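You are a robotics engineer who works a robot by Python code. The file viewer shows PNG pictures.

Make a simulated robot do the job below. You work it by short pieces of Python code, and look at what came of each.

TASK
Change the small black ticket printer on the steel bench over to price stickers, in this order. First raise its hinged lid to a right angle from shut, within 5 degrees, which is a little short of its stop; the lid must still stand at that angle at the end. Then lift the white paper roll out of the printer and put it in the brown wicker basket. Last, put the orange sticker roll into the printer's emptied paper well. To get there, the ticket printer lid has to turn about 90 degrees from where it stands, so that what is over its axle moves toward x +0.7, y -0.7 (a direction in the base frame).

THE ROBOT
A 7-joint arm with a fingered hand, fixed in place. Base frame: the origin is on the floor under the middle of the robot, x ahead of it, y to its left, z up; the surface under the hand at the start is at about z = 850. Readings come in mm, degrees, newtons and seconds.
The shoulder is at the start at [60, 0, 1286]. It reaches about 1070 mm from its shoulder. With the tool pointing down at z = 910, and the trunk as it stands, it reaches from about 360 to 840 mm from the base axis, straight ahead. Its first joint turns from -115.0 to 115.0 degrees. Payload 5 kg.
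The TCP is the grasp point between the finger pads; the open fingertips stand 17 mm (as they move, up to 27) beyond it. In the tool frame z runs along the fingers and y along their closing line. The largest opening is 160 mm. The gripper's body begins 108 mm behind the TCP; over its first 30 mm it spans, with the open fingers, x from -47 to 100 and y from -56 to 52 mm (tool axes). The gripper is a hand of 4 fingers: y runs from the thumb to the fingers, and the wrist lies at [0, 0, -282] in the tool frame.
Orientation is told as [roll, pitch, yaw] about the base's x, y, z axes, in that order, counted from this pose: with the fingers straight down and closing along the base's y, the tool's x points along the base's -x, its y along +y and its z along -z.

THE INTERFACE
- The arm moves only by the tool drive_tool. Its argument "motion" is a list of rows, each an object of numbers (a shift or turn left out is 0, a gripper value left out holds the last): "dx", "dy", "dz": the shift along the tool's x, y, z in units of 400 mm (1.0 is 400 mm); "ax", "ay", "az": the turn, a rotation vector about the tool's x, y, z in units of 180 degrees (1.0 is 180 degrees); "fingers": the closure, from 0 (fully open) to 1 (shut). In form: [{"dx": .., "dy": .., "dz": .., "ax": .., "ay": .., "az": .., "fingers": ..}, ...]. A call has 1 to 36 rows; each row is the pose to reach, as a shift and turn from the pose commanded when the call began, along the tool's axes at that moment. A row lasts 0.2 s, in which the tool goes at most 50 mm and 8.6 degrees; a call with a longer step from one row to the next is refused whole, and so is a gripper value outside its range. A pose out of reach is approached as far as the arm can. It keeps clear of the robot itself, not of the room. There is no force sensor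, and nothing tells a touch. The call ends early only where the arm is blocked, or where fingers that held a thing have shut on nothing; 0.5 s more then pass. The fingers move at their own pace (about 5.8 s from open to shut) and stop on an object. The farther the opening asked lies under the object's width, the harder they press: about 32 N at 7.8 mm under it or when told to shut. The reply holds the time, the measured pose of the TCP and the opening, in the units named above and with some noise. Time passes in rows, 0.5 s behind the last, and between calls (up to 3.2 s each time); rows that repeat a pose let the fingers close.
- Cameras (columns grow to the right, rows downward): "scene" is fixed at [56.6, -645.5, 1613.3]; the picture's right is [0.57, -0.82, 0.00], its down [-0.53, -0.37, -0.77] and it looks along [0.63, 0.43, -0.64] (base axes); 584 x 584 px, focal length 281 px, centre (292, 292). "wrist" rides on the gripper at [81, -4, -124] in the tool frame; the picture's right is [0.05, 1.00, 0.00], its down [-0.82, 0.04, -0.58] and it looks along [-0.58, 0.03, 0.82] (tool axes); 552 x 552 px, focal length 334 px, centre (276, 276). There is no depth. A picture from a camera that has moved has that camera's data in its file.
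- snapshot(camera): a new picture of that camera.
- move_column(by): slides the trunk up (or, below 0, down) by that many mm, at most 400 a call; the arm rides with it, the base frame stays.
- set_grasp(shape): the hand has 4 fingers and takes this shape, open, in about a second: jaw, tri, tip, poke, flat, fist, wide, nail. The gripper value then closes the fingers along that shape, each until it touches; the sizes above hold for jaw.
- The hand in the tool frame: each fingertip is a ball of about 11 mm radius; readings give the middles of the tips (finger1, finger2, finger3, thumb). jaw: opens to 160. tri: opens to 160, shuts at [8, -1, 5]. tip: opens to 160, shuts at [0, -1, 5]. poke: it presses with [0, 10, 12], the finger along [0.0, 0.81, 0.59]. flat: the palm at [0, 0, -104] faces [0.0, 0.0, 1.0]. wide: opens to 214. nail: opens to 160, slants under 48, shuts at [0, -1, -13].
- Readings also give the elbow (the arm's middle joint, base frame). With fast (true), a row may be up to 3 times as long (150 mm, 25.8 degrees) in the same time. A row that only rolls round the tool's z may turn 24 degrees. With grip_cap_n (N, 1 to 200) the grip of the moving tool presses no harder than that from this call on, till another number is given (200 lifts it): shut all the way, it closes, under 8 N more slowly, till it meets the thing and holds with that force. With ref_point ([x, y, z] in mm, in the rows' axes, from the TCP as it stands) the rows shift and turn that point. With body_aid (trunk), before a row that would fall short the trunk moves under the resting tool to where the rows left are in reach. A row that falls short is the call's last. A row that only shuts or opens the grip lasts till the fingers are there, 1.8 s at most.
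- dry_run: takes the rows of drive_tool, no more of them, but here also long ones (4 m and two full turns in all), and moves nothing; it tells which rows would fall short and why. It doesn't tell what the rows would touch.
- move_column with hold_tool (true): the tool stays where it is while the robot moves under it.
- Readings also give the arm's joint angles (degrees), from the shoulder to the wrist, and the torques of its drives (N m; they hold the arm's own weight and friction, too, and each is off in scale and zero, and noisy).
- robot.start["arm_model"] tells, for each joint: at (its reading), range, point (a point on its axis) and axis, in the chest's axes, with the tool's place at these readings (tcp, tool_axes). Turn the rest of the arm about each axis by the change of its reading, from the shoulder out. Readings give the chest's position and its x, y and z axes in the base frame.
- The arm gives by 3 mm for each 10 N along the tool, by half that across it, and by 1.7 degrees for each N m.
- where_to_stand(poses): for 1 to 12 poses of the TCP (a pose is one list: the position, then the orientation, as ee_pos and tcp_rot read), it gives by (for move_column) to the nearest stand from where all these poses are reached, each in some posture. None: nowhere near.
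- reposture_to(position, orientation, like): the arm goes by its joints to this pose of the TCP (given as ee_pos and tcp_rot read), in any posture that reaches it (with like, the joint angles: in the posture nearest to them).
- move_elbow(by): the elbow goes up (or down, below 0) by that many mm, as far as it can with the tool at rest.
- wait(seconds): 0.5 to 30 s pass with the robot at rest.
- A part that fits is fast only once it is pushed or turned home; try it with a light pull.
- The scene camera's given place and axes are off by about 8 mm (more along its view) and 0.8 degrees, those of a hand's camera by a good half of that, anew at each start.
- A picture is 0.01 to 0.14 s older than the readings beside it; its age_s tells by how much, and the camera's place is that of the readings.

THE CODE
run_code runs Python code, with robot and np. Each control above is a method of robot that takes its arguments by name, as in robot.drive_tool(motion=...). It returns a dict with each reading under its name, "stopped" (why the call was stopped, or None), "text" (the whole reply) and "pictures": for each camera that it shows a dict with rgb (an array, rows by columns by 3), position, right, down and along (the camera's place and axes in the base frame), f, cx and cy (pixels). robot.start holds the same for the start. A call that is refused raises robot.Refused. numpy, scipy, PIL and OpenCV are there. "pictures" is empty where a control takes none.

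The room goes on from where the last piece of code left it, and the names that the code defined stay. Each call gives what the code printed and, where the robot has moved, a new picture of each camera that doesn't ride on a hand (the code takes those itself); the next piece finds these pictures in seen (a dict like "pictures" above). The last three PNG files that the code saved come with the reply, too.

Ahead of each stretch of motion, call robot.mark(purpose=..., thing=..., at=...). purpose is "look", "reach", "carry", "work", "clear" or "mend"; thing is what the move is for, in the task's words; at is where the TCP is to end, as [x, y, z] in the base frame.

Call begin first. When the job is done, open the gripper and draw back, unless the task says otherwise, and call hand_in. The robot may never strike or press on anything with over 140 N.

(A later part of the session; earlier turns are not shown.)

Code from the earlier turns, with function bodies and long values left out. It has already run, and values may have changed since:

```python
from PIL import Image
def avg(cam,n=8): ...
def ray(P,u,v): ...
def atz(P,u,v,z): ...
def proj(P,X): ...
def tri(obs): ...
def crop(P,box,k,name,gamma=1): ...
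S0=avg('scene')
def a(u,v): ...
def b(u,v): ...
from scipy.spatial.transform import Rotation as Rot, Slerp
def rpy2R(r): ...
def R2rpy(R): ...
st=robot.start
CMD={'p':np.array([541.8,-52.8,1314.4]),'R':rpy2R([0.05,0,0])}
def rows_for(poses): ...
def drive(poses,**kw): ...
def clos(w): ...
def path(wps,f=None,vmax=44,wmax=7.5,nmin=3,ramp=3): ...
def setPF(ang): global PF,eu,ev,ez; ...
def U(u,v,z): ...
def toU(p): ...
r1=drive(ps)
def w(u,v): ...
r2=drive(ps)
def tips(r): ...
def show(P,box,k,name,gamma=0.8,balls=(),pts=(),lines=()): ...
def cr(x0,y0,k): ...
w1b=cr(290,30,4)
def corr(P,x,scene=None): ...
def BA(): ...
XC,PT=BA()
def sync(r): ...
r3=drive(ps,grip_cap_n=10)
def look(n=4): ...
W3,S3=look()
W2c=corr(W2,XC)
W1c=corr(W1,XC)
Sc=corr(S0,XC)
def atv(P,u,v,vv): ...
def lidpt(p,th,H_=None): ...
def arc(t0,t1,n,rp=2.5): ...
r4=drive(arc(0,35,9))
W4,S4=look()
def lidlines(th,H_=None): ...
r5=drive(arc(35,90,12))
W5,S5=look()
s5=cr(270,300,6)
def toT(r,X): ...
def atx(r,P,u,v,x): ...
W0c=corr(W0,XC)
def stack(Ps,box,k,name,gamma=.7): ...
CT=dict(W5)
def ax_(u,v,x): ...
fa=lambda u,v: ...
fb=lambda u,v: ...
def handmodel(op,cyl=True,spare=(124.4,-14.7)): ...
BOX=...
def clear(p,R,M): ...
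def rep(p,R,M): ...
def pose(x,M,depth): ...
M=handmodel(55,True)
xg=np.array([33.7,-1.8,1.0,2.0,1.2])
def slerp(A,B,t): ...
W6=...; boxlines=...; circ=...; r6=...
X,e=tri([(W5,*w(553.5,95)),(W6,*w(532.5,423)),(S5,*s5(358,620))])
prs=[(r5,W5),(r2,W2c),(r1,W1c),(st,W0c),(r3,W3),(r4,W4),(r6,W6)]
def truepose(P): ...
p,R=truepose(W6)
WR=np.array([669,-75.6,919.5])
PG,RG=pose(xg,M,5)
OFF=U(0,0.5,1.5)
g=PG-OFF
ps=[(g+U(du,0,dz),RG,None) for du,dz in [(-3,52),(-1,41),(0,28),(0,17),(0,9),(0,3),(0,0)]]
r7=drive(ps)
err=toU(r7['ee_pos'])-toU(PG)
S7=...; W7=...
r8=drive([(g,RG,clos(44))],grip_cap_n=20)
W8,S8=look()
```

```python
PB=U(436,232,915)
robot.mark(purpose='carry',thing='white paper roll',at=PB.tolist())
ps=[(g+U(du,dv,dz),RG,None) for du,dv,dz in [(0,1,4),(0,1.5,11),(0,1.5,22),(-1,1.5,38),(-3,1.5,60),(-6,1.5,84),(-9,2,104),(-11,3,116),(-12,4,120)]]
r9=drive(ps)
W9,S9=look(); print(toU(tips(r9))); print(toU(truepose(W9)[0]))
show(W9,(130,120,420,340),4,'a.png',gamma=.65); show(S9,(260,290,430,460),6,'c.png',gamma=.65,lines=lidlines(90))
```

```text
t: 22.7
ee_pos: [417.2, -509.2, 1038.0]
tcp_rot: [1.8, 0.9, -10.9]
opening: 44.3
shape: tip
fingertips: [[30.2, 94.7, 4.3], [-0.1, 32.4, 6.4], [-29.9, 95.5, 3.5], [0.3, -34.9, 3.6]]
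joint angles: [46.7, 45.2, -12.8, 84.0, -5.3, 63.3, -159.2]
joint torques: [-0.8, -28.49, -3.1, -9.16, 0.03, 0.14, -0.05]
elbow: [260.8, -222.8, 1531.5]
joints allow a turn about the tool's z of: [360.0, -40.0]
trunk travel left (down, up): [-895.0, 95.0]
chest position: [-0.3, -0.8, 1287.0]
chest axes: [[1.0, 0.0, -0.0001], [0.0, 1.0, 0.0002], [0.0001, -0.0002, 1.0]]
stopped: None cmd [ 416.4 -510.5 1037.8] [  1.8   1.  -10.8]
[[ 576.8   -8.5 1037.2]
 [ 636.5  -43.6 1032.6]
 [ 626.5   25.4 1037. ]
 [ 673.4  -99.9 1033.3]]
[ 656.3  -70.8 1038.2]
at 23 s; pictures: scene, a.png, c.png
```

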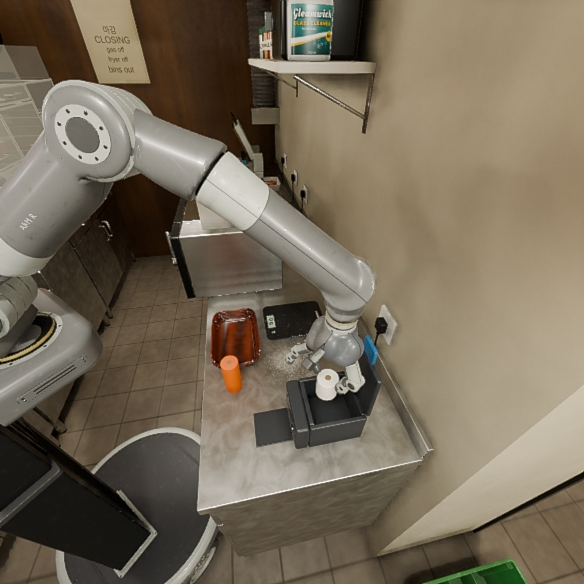

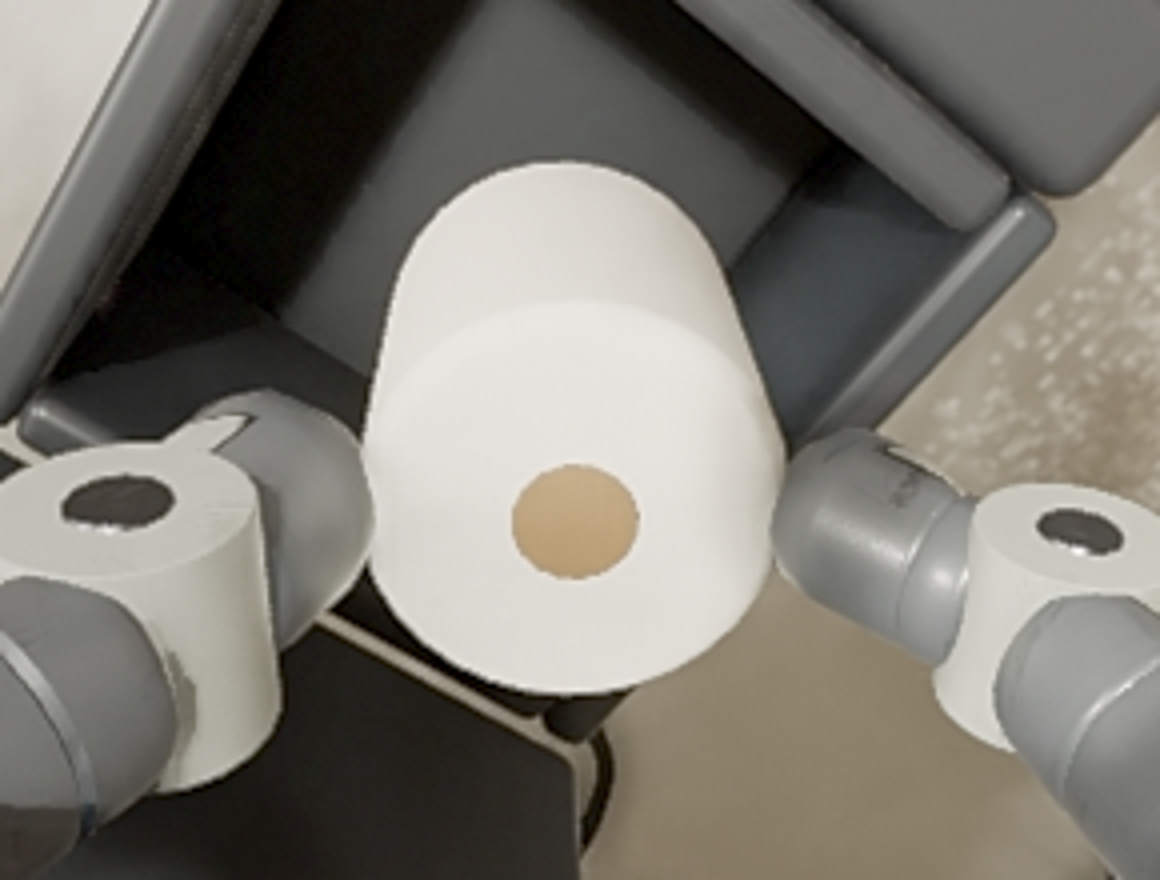

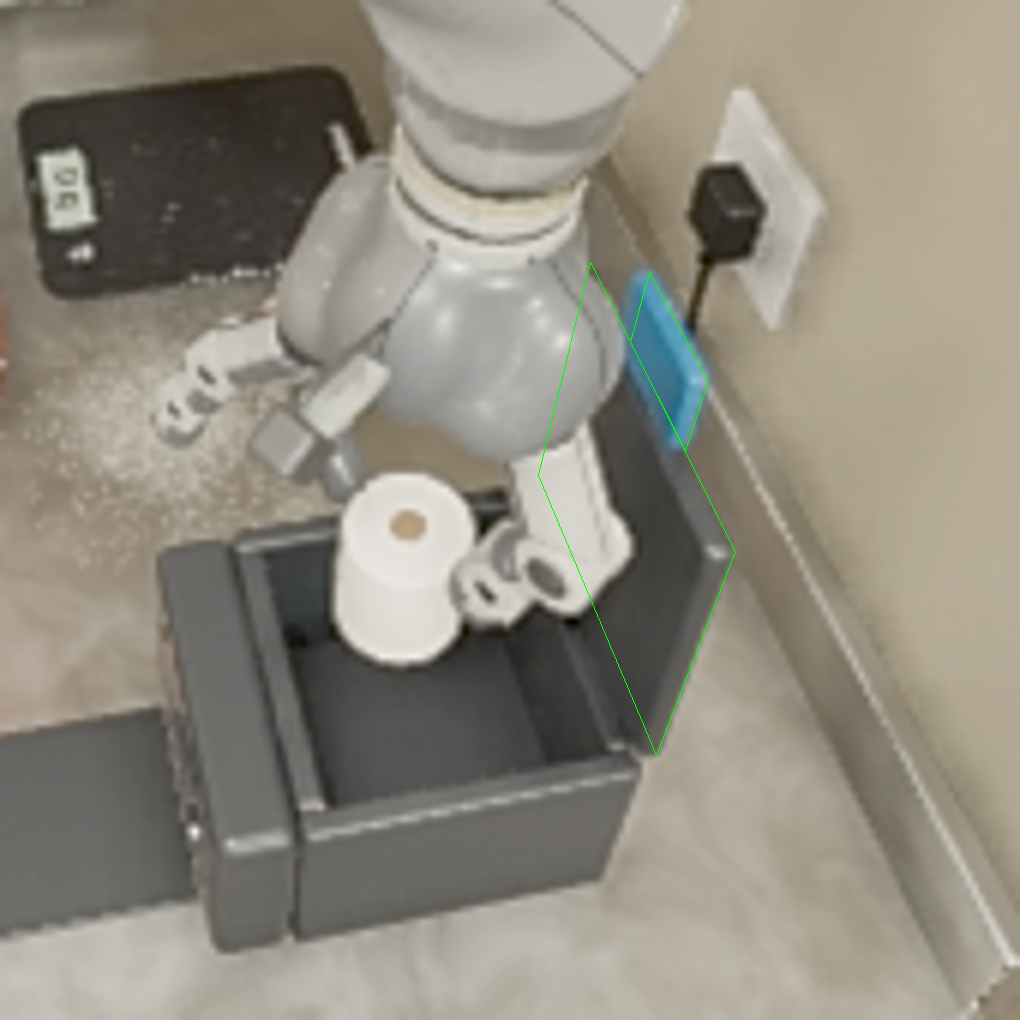

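```python
RB=Rot.from_euler('z',-13.2,degrees=True).as_matrix()@RG
PB=U(440,228,914.5)
robot.mark(purpose='carry',thing='white paper roll',at=PB.tolist())
ps=path([(U(565,60,1046),slerp(RG,RB,.45)),(U(465,200,1010),slerp(RG,RB,.9)),(PB+[0,0,40],RB),(PB,RB)],vmax=36,ramp=4)
for p,R,f in ps: print(toU(p))
d=robot.dry_run(motion=rows_for(ps))['text']; print(d)
if d.startswith('every row'):
    r10=drive(ps)
    W10,S10=look(); print(toU(tips(r10))); print(toU(truepose(W10)[0]))
    show(W10,(0,0,552,552),2,'a.png',gamma=.65); show(S10,(170,230,330,410),6,'c.png',gamma=.65)
```

```text
[ 653.9  -70.9 1038.1]
[ 647.9  -61.9 1039.6]
[ 634.9  -42.4 1042.2]
[ 616.7  -15.3 1044.5]
[ 597.4   13.1 1045.6]
[ 577.9   41.4 1046. ]
[ 558.3   69.6 1045.8]
[ 538.9   97.8 1043.3]
[ 519.5  125.8 1038.4]
[ 500.2  153.3 1031.1]
[ 480.8  179.8 1021.1]
[ 461.5  204.1 1006.6]
[446.3 221.2 981.2]
[440.  228.  950.5]
[440.  228.  926.9]
[440.  228.  916.2]
[440.  228.  914.5]
every row is in reach
fingertips at the last pose, as now bent (base frame): [[487.0, -47.0, 915.0], [489.0, -116.0, 911.0], [541.0, -72.0, 914.0], [461.0, -178.0, 911.0]]
t: 26.6
ee_pos: [473.9, -146.0, 914.5]
tcp_rot: [1.9, 0.9, -24.3]
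opening: 45.1
shape: tip
fingertips: [[29.9, 101.4, 1.9], [-0.1, 32.4, 6.4], [-30.5, 101.6, 2.1], [-0.1, -36.2, 4.6]]
joint angles: [13.8, 40.5, -7.6, 120.9, 13.4, 24.1, -109.8]
joint torques: [-0.69, -22.91, -1.1, -4.0, 0.11, 0.14, -0.02]
elbow: [331.9, -71.6, 1554.1]
joints allow a turn about the tool's z of: [350.0, -120.0]
trunk travel left (down, up): [-895.0, 95.0]
chest position: [-0.3, -0.5, 1287.0]
chest axes: [[1.0, 0.0, -0.0001], [0.0, 1.0, 0.0], [0.0001, 0.0, 1.0]]
stopped: None cmd [ 473.6 -145.8  914.5] [  1.8   1.  -24. ]
[[377.3 312.9 916.4]
 [429.1 258.6 909.2]
 [433.9 333.9 915.3]
 [452.8 194.2 908.7]]
[441.1 229.3 916. ]
at 27 s; pictures: scene, a.png, c.png
```

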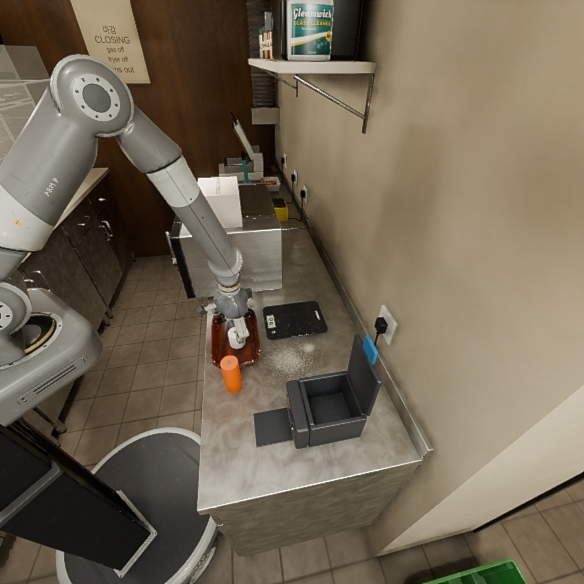

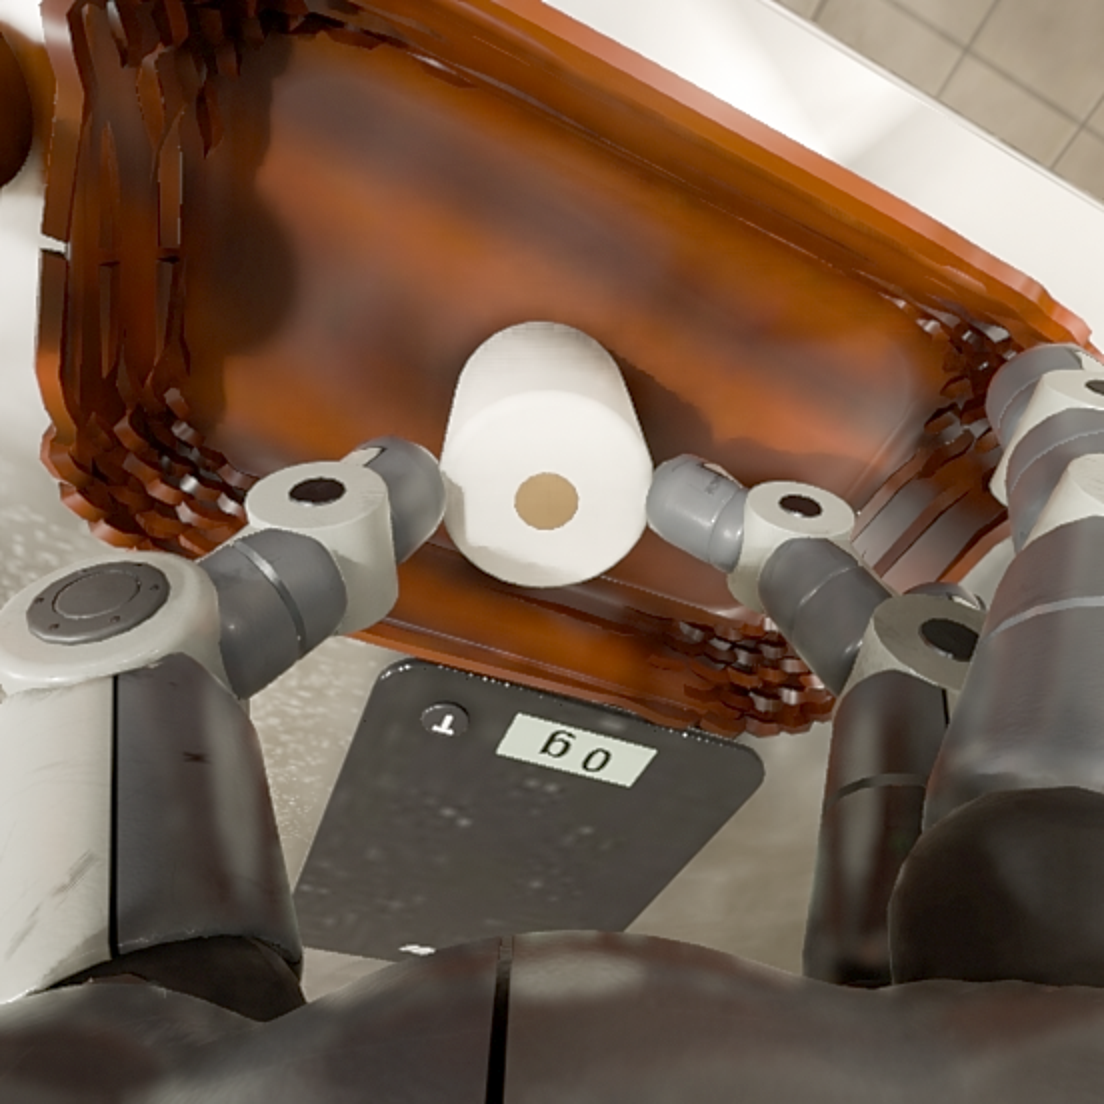

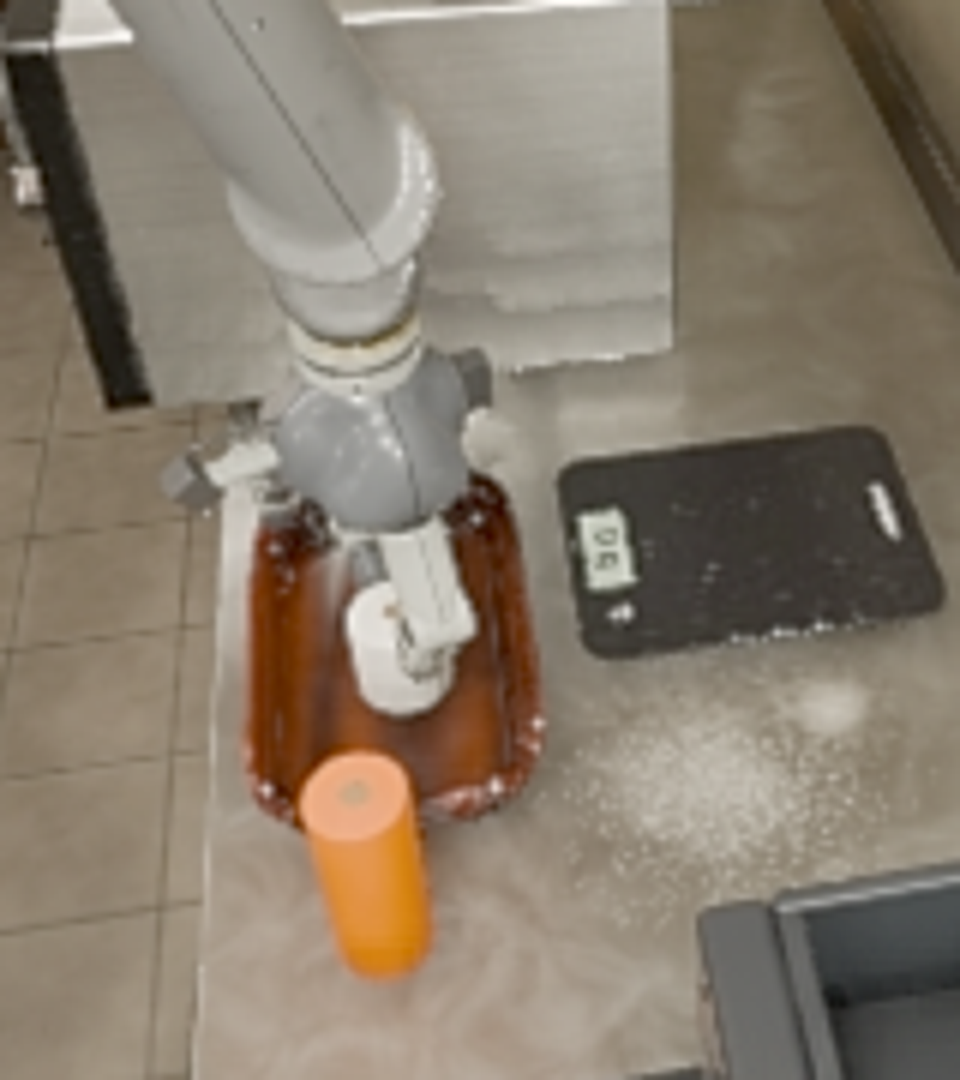

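```python
OR=toU(PT['roll']); PO=U(OR[0]-0.5,OR[1],OR[2]-19+5)
ps=path([(PB+U(0,0,45),RB),(U(436,190,1008),RB),(U(426,100,1018),RB),(U(OR[0]-0.5,OR[1],1004),RB)],f=clos(76),vmax=38,ramp=2.5)
for p,R,f in ps: print(toU(p))
d=robot.dry_run(motion=rows_for(ps+[(PO,RB,None)]))['text']; print(d)
if d.startswith('every row'):
    robot.mark(purpose='clear',thing='white paper roll',at=CMD['p'].tolist())
    r=drive([(CMD['p'],CMD['R'],clos(64))])
    if r['opening']>58:
        robot.mark(purpose='reach',thing='orange sticker roll',at=PO.tolist())
        r11=drive(ps)
        W11,S11=look(); print(toU(truepose(W11)[0]))
        show(W11,(0,0,552,552),2,'a.png',gamma=.8,lines=[circ(OR,25)]); show(S11,(170,230,330,410),6,'c.png',gamma=.65)
```

```text
[440. 228. 919.]
[440.  228.  942.8]
[439.4 222.3 978. ]
[ 436.8  197.5 1004.6]
[ 432.9  162.2 1013.4]
[ 428.8  125.8 1017.1]
[ 424.9   89.9 1016.4]
[ 422.7   68.7 1006.2]
[ 422.3   64.9 1004. ]
every row is in reach
fingertips at the last pose, as now bent (base frame): [[362.0, -145.0, 959.0], [361.0, -220.0, 953.0], [417.0, -170.0, 959.0], [333.0, -283.0, 952.0]]
t: 28.1
ee_pos: [474.0, -145.9, 914.5]
tcp_rot: [1.9, 0.9, -24.3]
opening: 62.7
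shape: tip
fingertips: [[29.9, 122.7, -12.0], [-0.2, 42.6, 6.8], [-29.5, 124.3, -13.9], [-1.0, -43.5, 4.2]]
joint angles: [13.7, 40.6, -7.6, 120.9, 13.3, 24.1, -109.8]
joint torques: [-1.47, -23.34, -1.66, -4.47, 0.14, 0.0, -0.05]
elbow: [331.9, -71.6, 1554.1]
joints allow a turn about the tool's z of: [350.0, -120.0]
trunk travel left (down, up): [-895.0, 95.0]
chest position: [-0.3, -0.5, 1286.9]
chest axes: [[1.0, 0.0, -0.0001], [0.0, 1.0, 0.0], [0.0001, 0.0, 1.0]]
stopped: None cmd [ 473.6 -145.8  914.5] [  1.8   1.  -24. ]
t: 30.2
ee_pos: [348.4, -251.0, 1004.3]
tcp_rot: [2.0, 0.9, -24.2]
opening: 75.0
shape: tip
fingertips: [[29.9, 122.7, -12.0], [-0.3, 47.2, 6.6], [-29.9, 124.2, -15.3], [0.0, -49.8, 4.3]]
joint angles: [29.3, 23.5, -14.1, 132.0, 7.3, 31.9, -130.1]
joint torques: [-1.1, -19.49, -1.74, -4.89, 0.03, 0.02, -0.05]
elbow: [221.4, -104.1, 1625.0]
joints allow a turn about the tool's z of: [360.0, -100.0]
trunk travel left (down, up): [-895.0, 95.0]
chest position: [-0.4, -0.6, 1286.6]
chest axes: [[1.0, 0.0001, 0.0], [-0.0001, 1.0, 0.0001], [0.0, -0.0001, 1.0]]
stopped: None cmd [ 346.7 -249.7 1004. ] [  1.8   1.  -24. ]
[ 423.4   63.8 1005.7]
at 30 s; pictures: scene, a.png, c.png
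```

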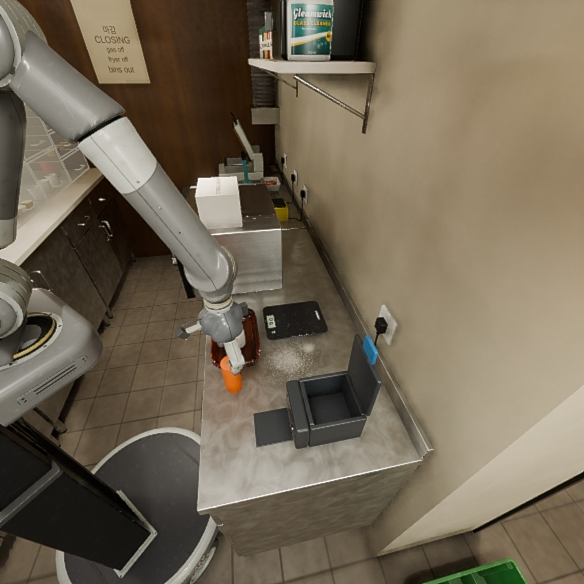

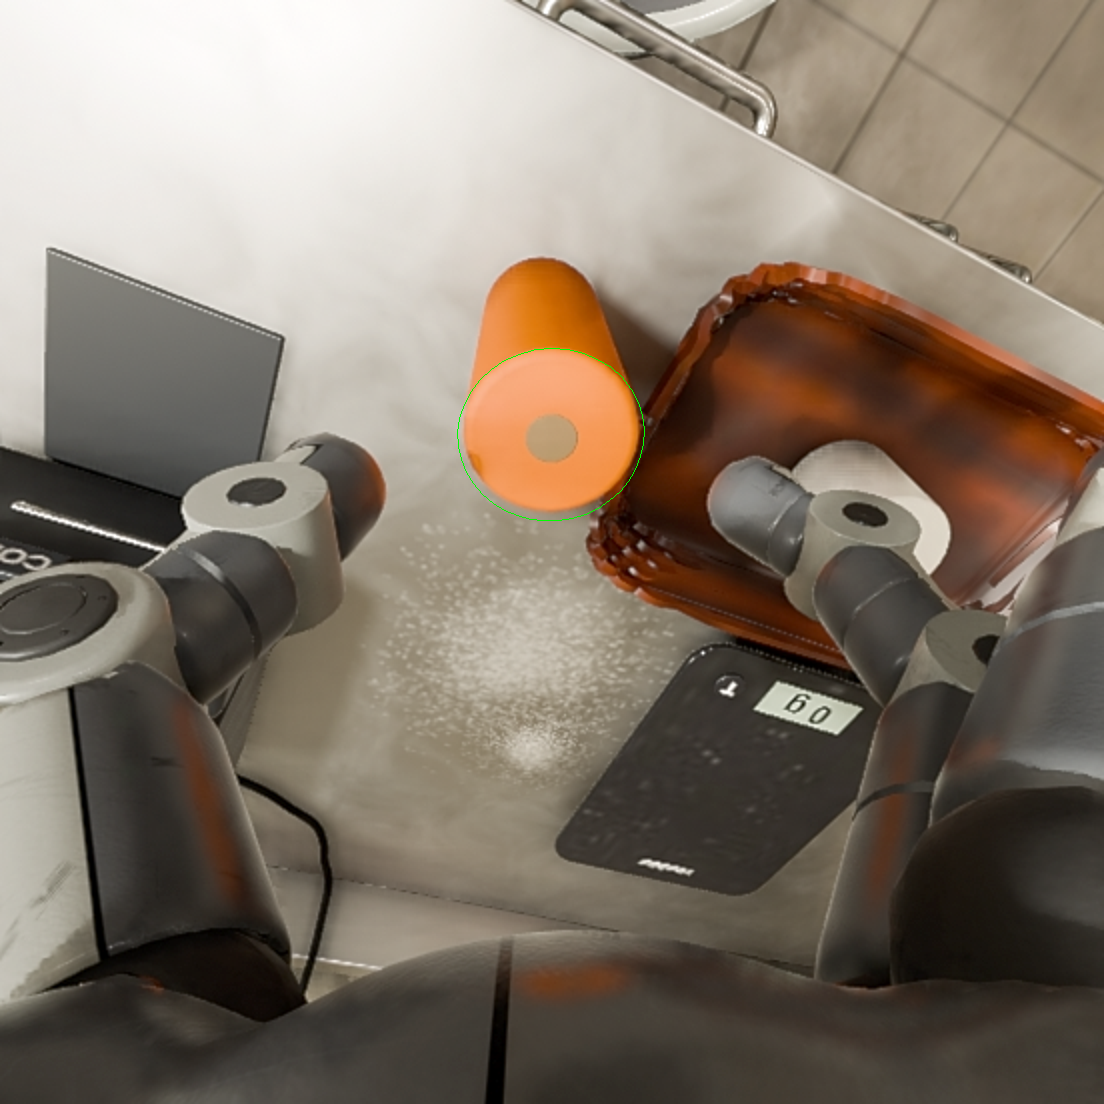

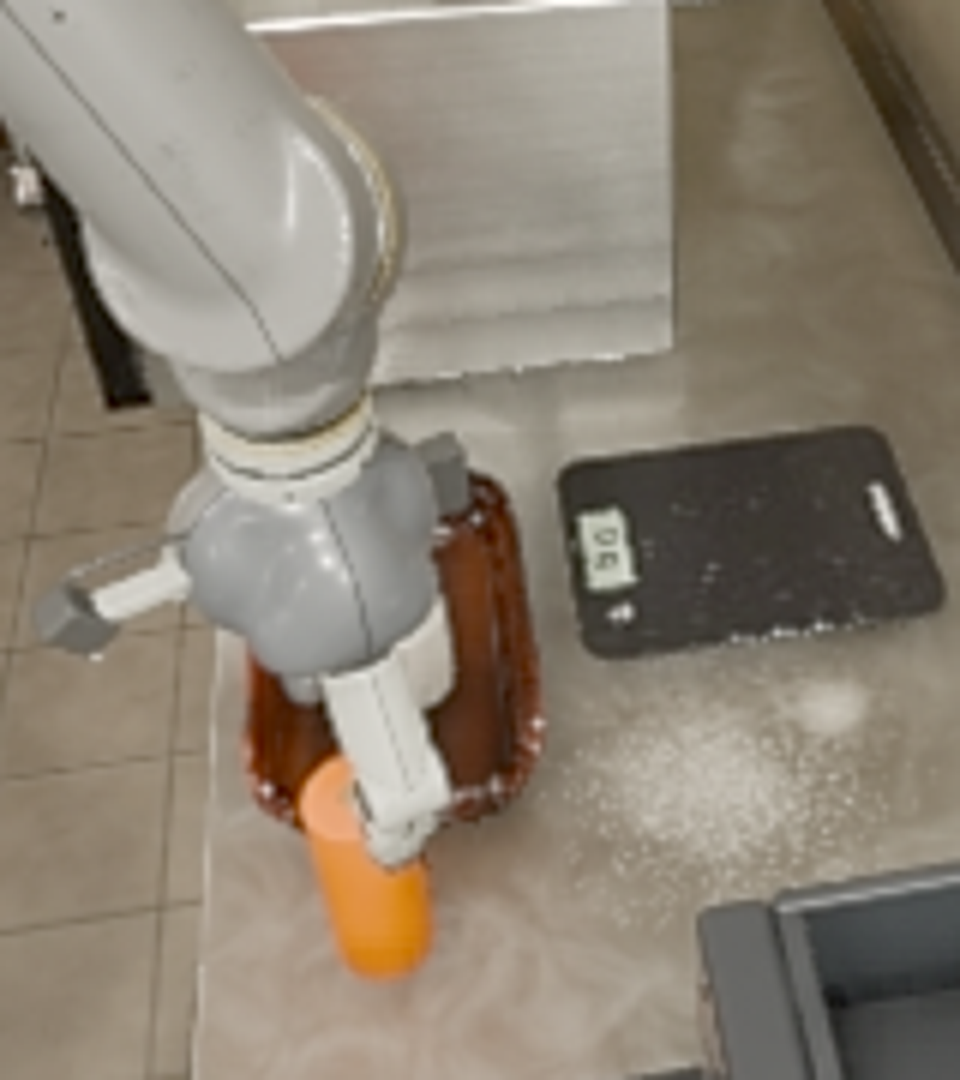

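```python
X,e=tri([(W11,*w(551.5,438)),(W1c,*w1b(219,229)),(Sc,*b(308,606))]); OR=toU(X); print(OR,e)
print('dia',np.linalg.norm(atz(W11,*w(463,428),X[2])-atz(W11,*w(640,434),X[2])))
off=(truepose(W11)[0]+np.array(r11['ee_pos']))/2-CMD['p']; print('off',toU(off))
PO=X-[0,0,17]-RB@np.array([0,-0.5,5])-off; print(toU(PO))
if np.linalg.norm(X-PT['roll'])<8:
    ps=path([(PO,RB)],f=clos(64),vmax=25,ramp=2.5); ps.append((PO,RB,clos(38)))
    r12=drive(ps,grip_cap_n=20)
    W12,S12=look(); print(toU(truepose(W12)[0]),toU(tips(r12)))
    show(W12,(0,0,552,552),2,'a.png',gamma=.8,lines=[circ(OR,24.5)])
```

```text
[422.8  65.1 969.5] [array([0.3, 1.3]), array([0.1, 0. ]), array([-0.2,  0.2])]
dia 47.38138458441101
off [ 1.6 -0.4  1. ]
[421.1  65.8 956.5]
t: 32.7
ee_pos: [348.2, -249.6, 958.5]
tcp_rot: [1.9, 0.9, -24.3]
opening: 42.9
shape: tip
fingertips: [[30.5, 108.1, -1.8], [0.3, 30.7, 5.5], [-29.7, 112.3, -4.6], [0.6, -33.3, 4.0]]
joint angles: [32.6, 30.5, -10.0, 131.7, 12.4, 23.9, -130.7]
joint torques: [-0.99, -20.37, -1.66, -4.39, 0.16, 0.05, -0.07]
elbow: [250.3, -129.9, 1598.9]
joints allow a turn about the tool's z of: [360.0, -100.0]
trunk travel left (down, up): [-895.0, 95.0]
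chest position: [-0.3, -0.6, 1286.6]
chest axes: [[1.0, 0.0, -0.0001], [0.0, 1.0, 0.0001], [0.0001, -0.0001, 1.0]]
stopped: None cmd [ 346.5 -248.2  956.5] [  1.8   1.  -24. ]
[423.9  66.  957.9] [[357.5 156.9 964.4]
 [412.3  94.9 954. ]
 [412.6 181.5 966.4]
 [434.1  34.7 953.4]]
at 33 s; pictures: scene, a.png
```

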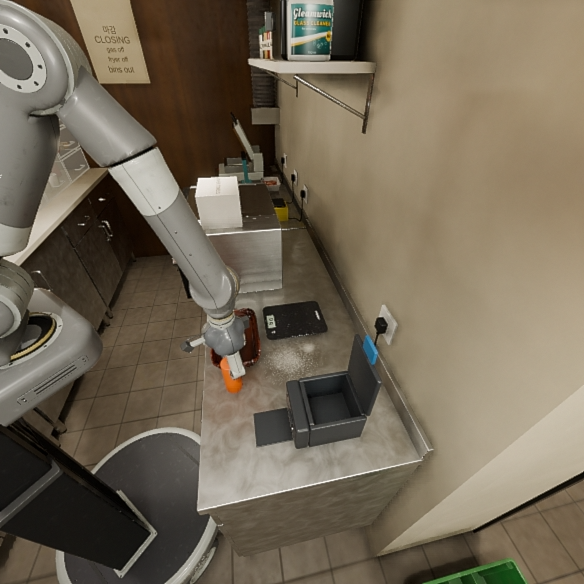

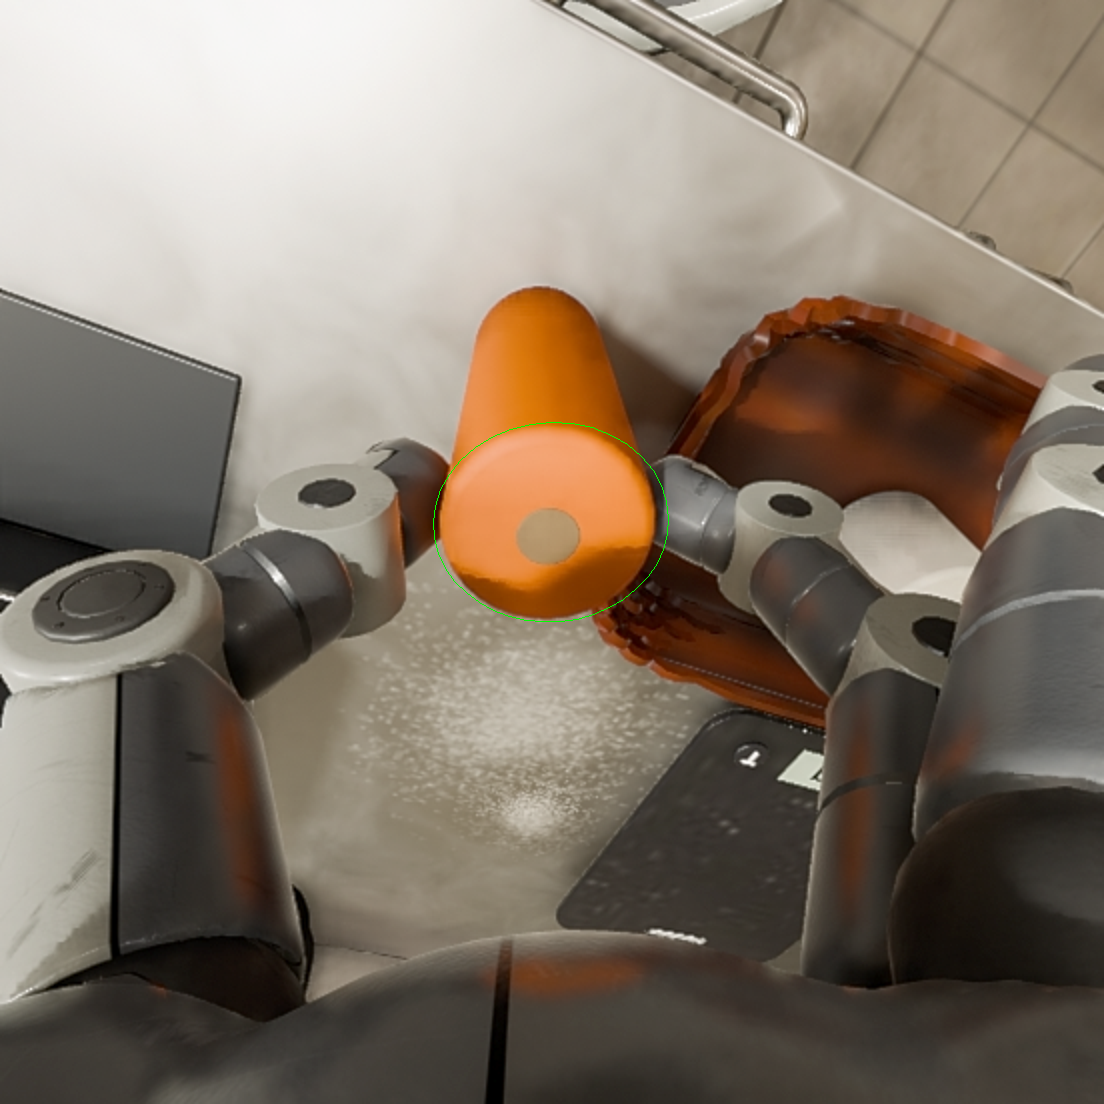

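```python
BOX['tab']=([734,-101,1103],[745,-50,1143])
RW=Rot.from_euler('z',4,degrees=True).as_matrix()@RB
PW=U(660,-76,965.5)
robot.mark(purpose='carry',thing='orange sticker roll',at=PW.tolist())
ps=path([(PO+U(0,0,35),RB),(U(490,22,1078),slerp(RB,RW,.4)),(U(620,-58,1086),RW),(U(658,-76,1045),RW),(PW,RW)],vmax=36,ramp=4)
Mo=handmodel(44,True,spare=(95,4))
ok=True
for p,R,f in ps:
    Mr=(np.array([[24*np.cos(t),24*np.sin(t),z,0] for t in np.linspace(0,6.28,24) for z in (40,60,80,107)]),np.array(['roll']*96),0,0)
    cl=min(d.min() for d in clear(p,rpy2R([0,0,0]),Mr).values()); ch=min(d.min() for d in clear(p,R,Mo).values()); print(toU(p),round(cl,1),round(ch,1)); ok&=cl>12 and ch>4
print(rep(PW,RW,handmodel(60)))
d=robot.dry_run(motion=rows_for(ps))['text']; print(d)
if ok and d.startswith('every row'):
    r13=drive(ps)
    W13,S13=look(); print(toU(truepose(W13)[0]))
    show(W13,(0,0,552,552),2,'a.png',gamma=.65); show(S13,(260,290,430,460),6,'c.png',gamma=.65,lines=lidlines(90))
```

```text
[421.1  65.8 958.3] 136.4 111.3
[421.1  65.8 969.3] 136.4 116.3
[421.2  65.8 993.4] 136.3 124.8
[ 430.8   59.6 1024.3] 125.0 130.5
[ 449.7   47.5 1051.1] 102.6 128.5
[ 473.6   32.3 1071.5] 75.7 126.8
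[ 502.2   14.3 1079.6] 46.6 120.4
[ 531.6   -4.6 1082.4] 25.6 115.7
[ 561.1  -23.4 1084.3] 26.3 116.3
[ 591.   -41.7 1085.5] 27.5 94.1
[ 621.5  -58.8 1085.9] 27.9 67.5
[ 647.5  -71.4 1067.3] 17.2 38.5
[ 658.5  -76.  1035.4] 25.6 24.9
[ 659.7  -76.  1002.2] 26.7 7.9
[660.  -76.  978.2] 27.0 7.0
[660.  -76.  967.2] 27.0 7.0
[660.  -76.  965.5] 27.0 5.4
{}
every row is in reach
fingertips at the last pose, as now bent (base frame): [[427.0, -405.0, 973.0], [428.0, -489.0, 963.0], [485.0, -423.0, 975.0], [406.0, -548.0, 963.0]]
t: 36.4
ee_pos: [417.7, -518.9, 970.3]
tcp_rot: [1.8, 0.8, -20.4]
opening: 42.0
shape: tip
fingertips: [[30.1, 96.7, 4.3], [0.2, 29.8, 5.8], [-30.4, 94.6, 5.0], [-0.2, -32.8, 3.8]]
joint angles: [46.0, 52.7, -14.9, 82.2, 1.8, 57.2, -151.9]
joint torques: [-0.32, -27.42, -2.98, -6.57, -0.12, 0.2, -0.09]
elbow: [282.1, -241.7, 1494.0]
joints allow a turn about the tool's z of: [360.0, -50.0]
trunk travel left (down, up): [-895.0, 95.0]
chest position: [-0.6, -0.3, 1287.2]
chest axes: [[1.0, 0.0, 0.0002], [0.0, 1.0, -0.0002], [-0.0002, 0.0002, 1.0]]
stopped: None cmd [ 417.5 -516.8  965.5] [  1.8   1.  -20. ]
[661.8 -76.6 969.7]
at 36 s; pictures: scene, a.png, c.png
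```

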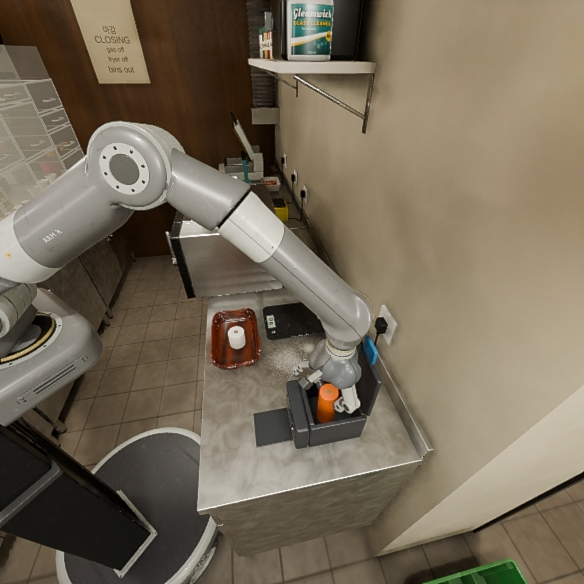

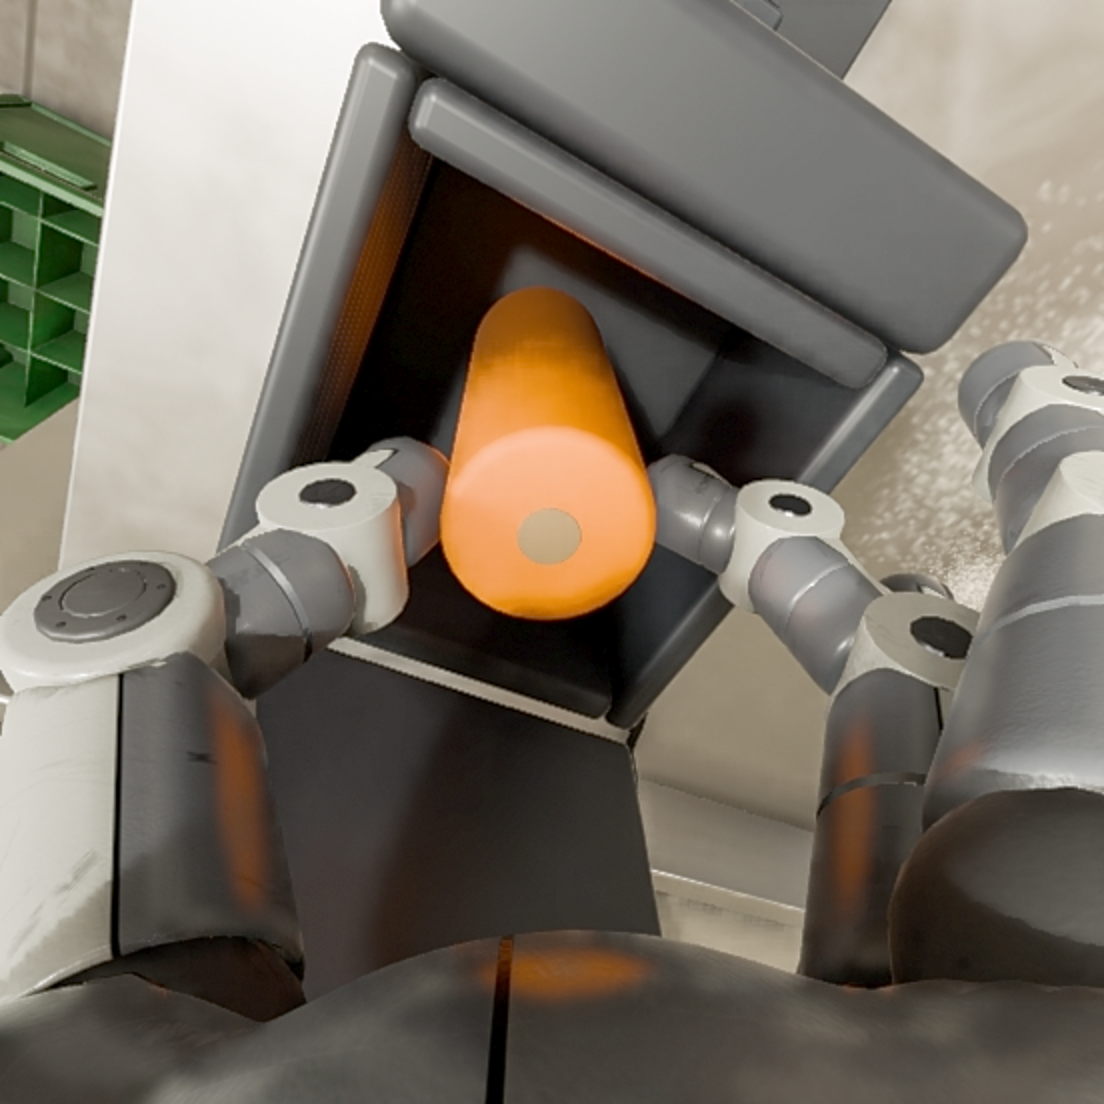

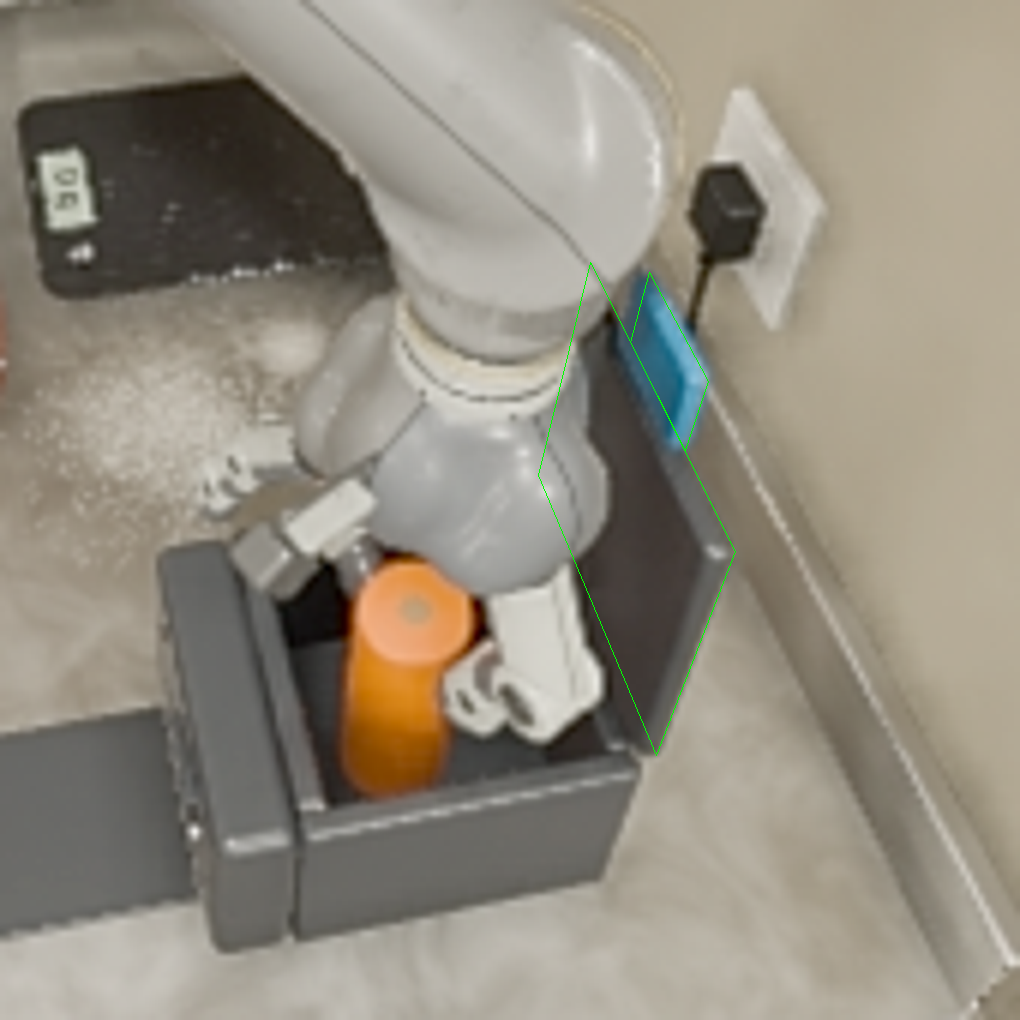

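```python
PE=U(530,-60,1150)
robot.mark(purpose='clear',thing='orange sticker roll',at=PE.tolist())
r=drive([(CMD['p'],CMD['R'],clos(62))])
if r['opening']>56:
    ps=path([(PW+U(-1,0,40),RW),(U(615,-71,1085),RW),(PE,RW)],vmax=40,ramp=3)
    ps=[(p,R,clos(66) if p[2]<1030 else clos(100)) for p,R,f in ps]
    r14=drive(ps)
    W14,S14=look()
    show(W14,(0,0,552,552),2,'a.png',gamma=.7,lines=lidlines(90)); show(S14,(195,280,415,470),5,'c.png',gamma=.65,lines=lidlines(90))
    df=np.abs(S14['rgb'].astype(float)-S0['rgb']).max(2); Image.fromarray(np.clip(df*3,0,255).astype(np.uint8)).crop((195,280,415,470)).resize((880,760)).save('d.png')
```

```text
t: 37.9
ee_pos: [416.8, -518.0, 966.5]
tcp_rot: [1.8, 0.9, -20.4]
opening: 61.9
shape: tip
fingertips: [[30.0, 124.5, -13.6], [-0.3, 41.6, 6.0], [-30.4, 123.0, -13.2], [0.1, -42.9, 3.4]]
joint angles: [46.0, 52.8, -14.9, 82.3, 1.9, 57.1, -151.9]
joint torques: [-0.78, -30.35, -3.42, -7.95, 0.12, 0.16, 0.01]
elbow: [281.1, -245.4, 1488.7]
joints allow a turn about the tool's z of: [360.0, -50.0]
trunk travel left (down, up): [-895.0, 95.0]
chest position: [-0.3, -0.7, 1287.1]
chest axes: [[1.0, 0.0, -0.0001], [0.0, 1.0, 0.0002], [0.0001, -0.0002, 1.0]]
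stopped: None cmd [ 417.5 -516.8  965.5] [  1.8   1.  -20. ]
t: 40.4
ee_pos: [335.1, -416.5, 1152.4]
tcp_rot: [1.8, 0.8, -20.4]
opening: 97.2
shape: tip
fingertips: [[29.6, 122.1, -12.9], [0.0, 60.2, 5.3], [-30.2, 125.0, -14.6], [0.2, -62.0, 4.1]]
joint angles: [40.1, 20.9, -20.1, 107.0, -8.0, 65.0, -152.1]
joint torques: [-1.24, -20.31, -2.01, -8.97, 0.02, 0.1, -0.01]
elbow: [183.0, -120.8, 1636.4]
joints allow a turn about the tool's z of: [360.0, -20.0]
trunk travel left (down, up): [-895.0, 95.0]
chest position: [-0.2, -0.7, 1287.1]
chest axes: [[1.0, 0.0, -0.0001], [0.0, 1.0, 0.0001], [0.0001, -0.0001, 1.0]]
stopped: None cmd [ 336.  -414.3 1150. ] [  1.8   1.  -20. ]
at 40 s; pictures: scene, a.png, c.png, d.png
```

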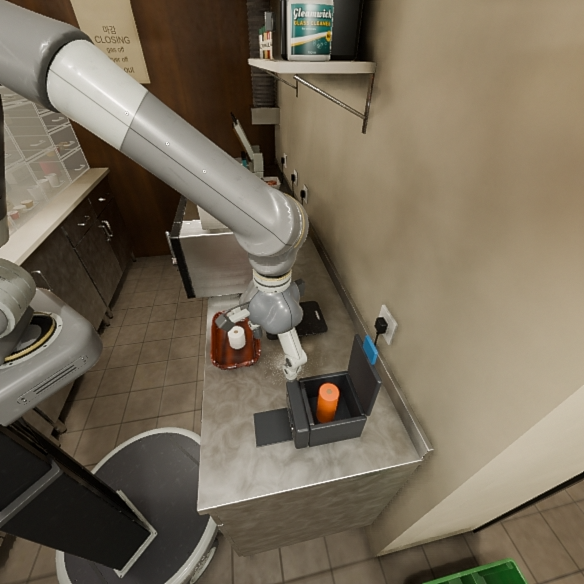

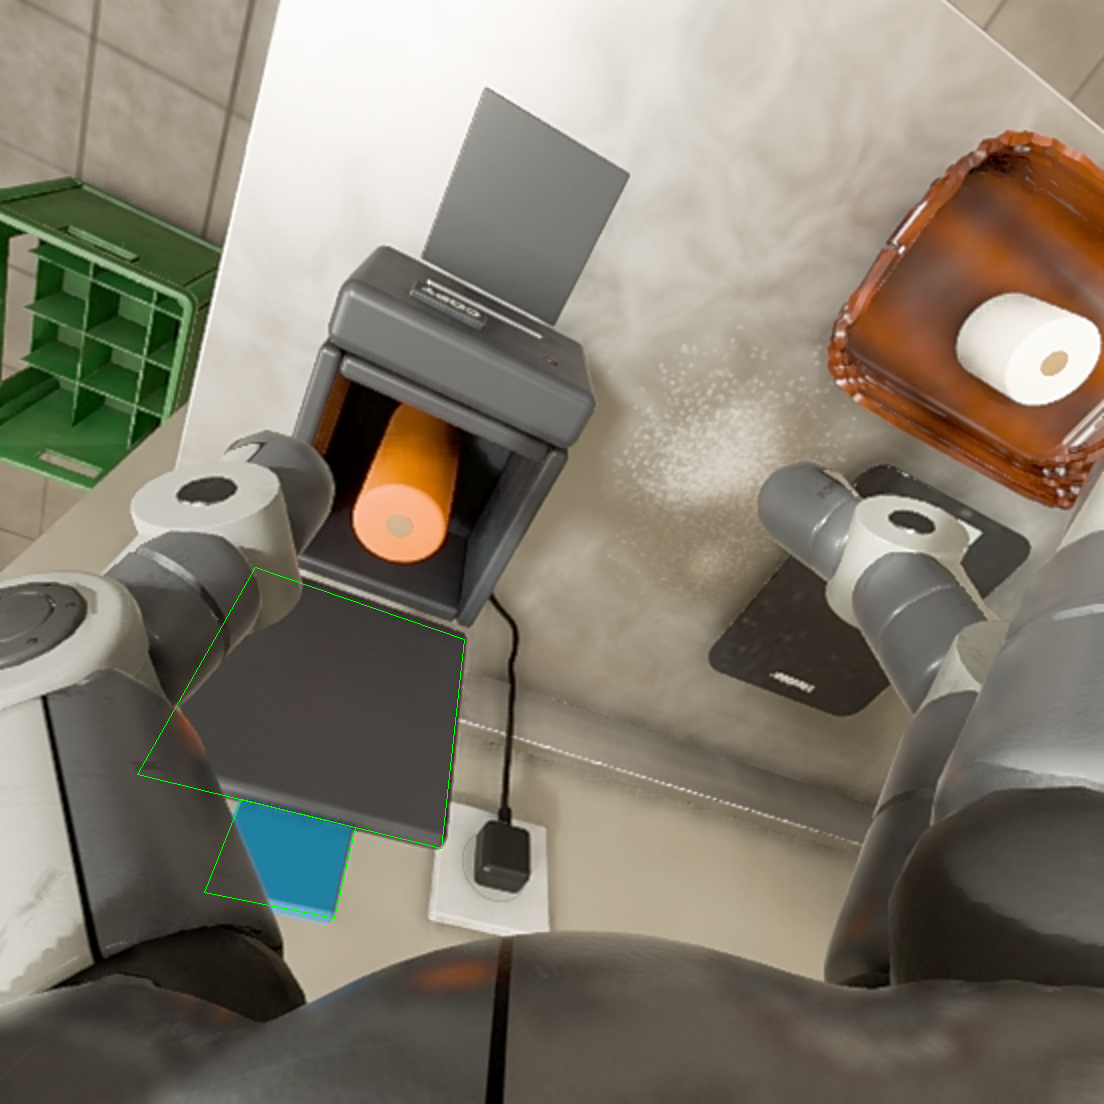

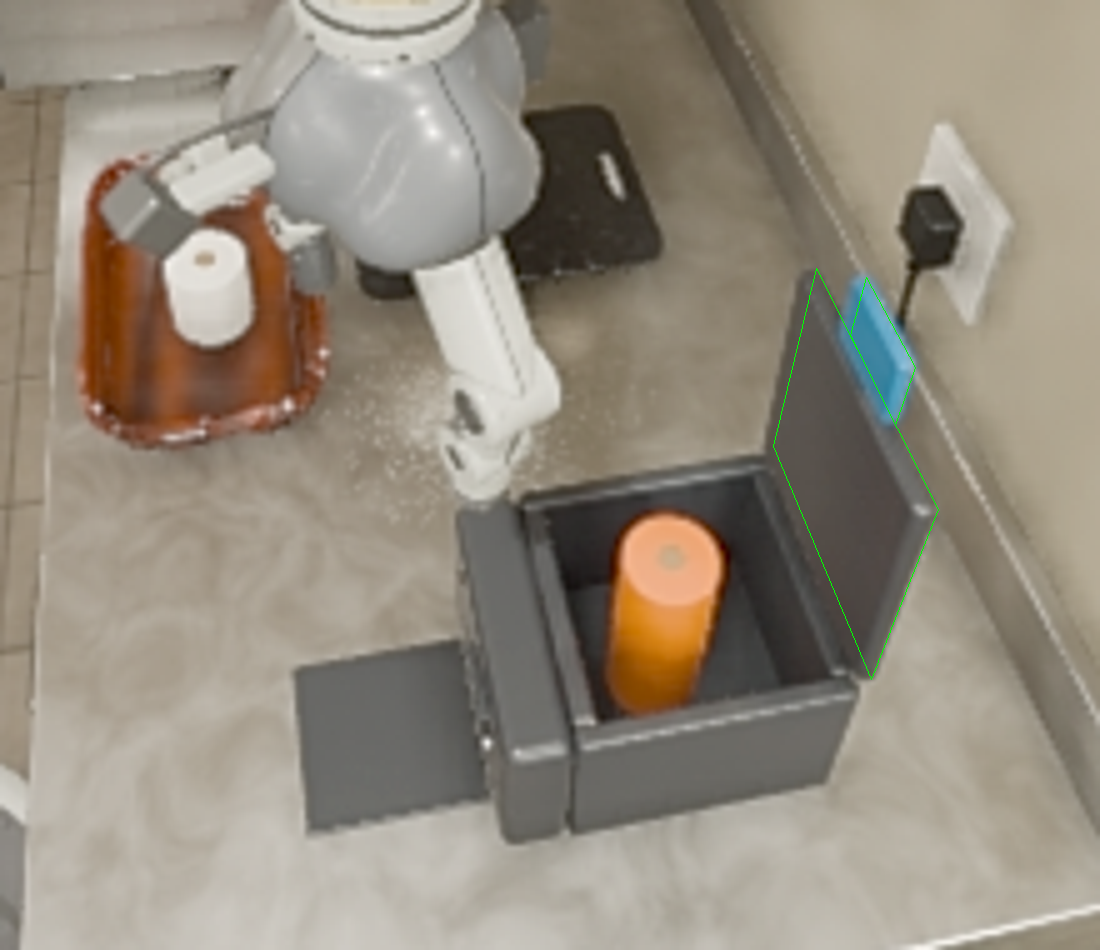

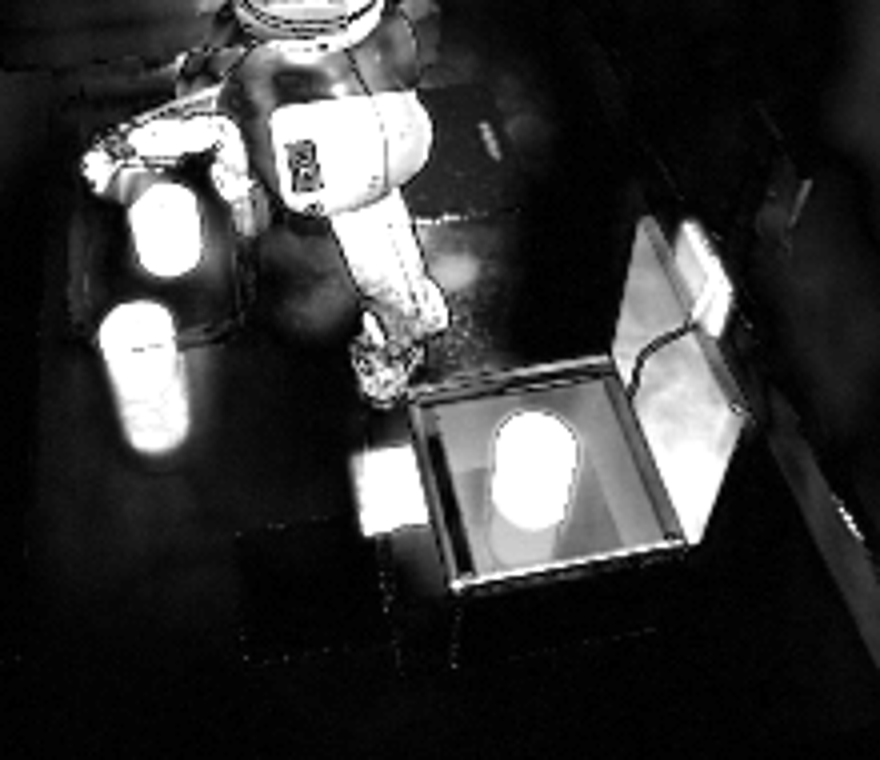

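Request:
hand_in()

```text
Handed in.
```

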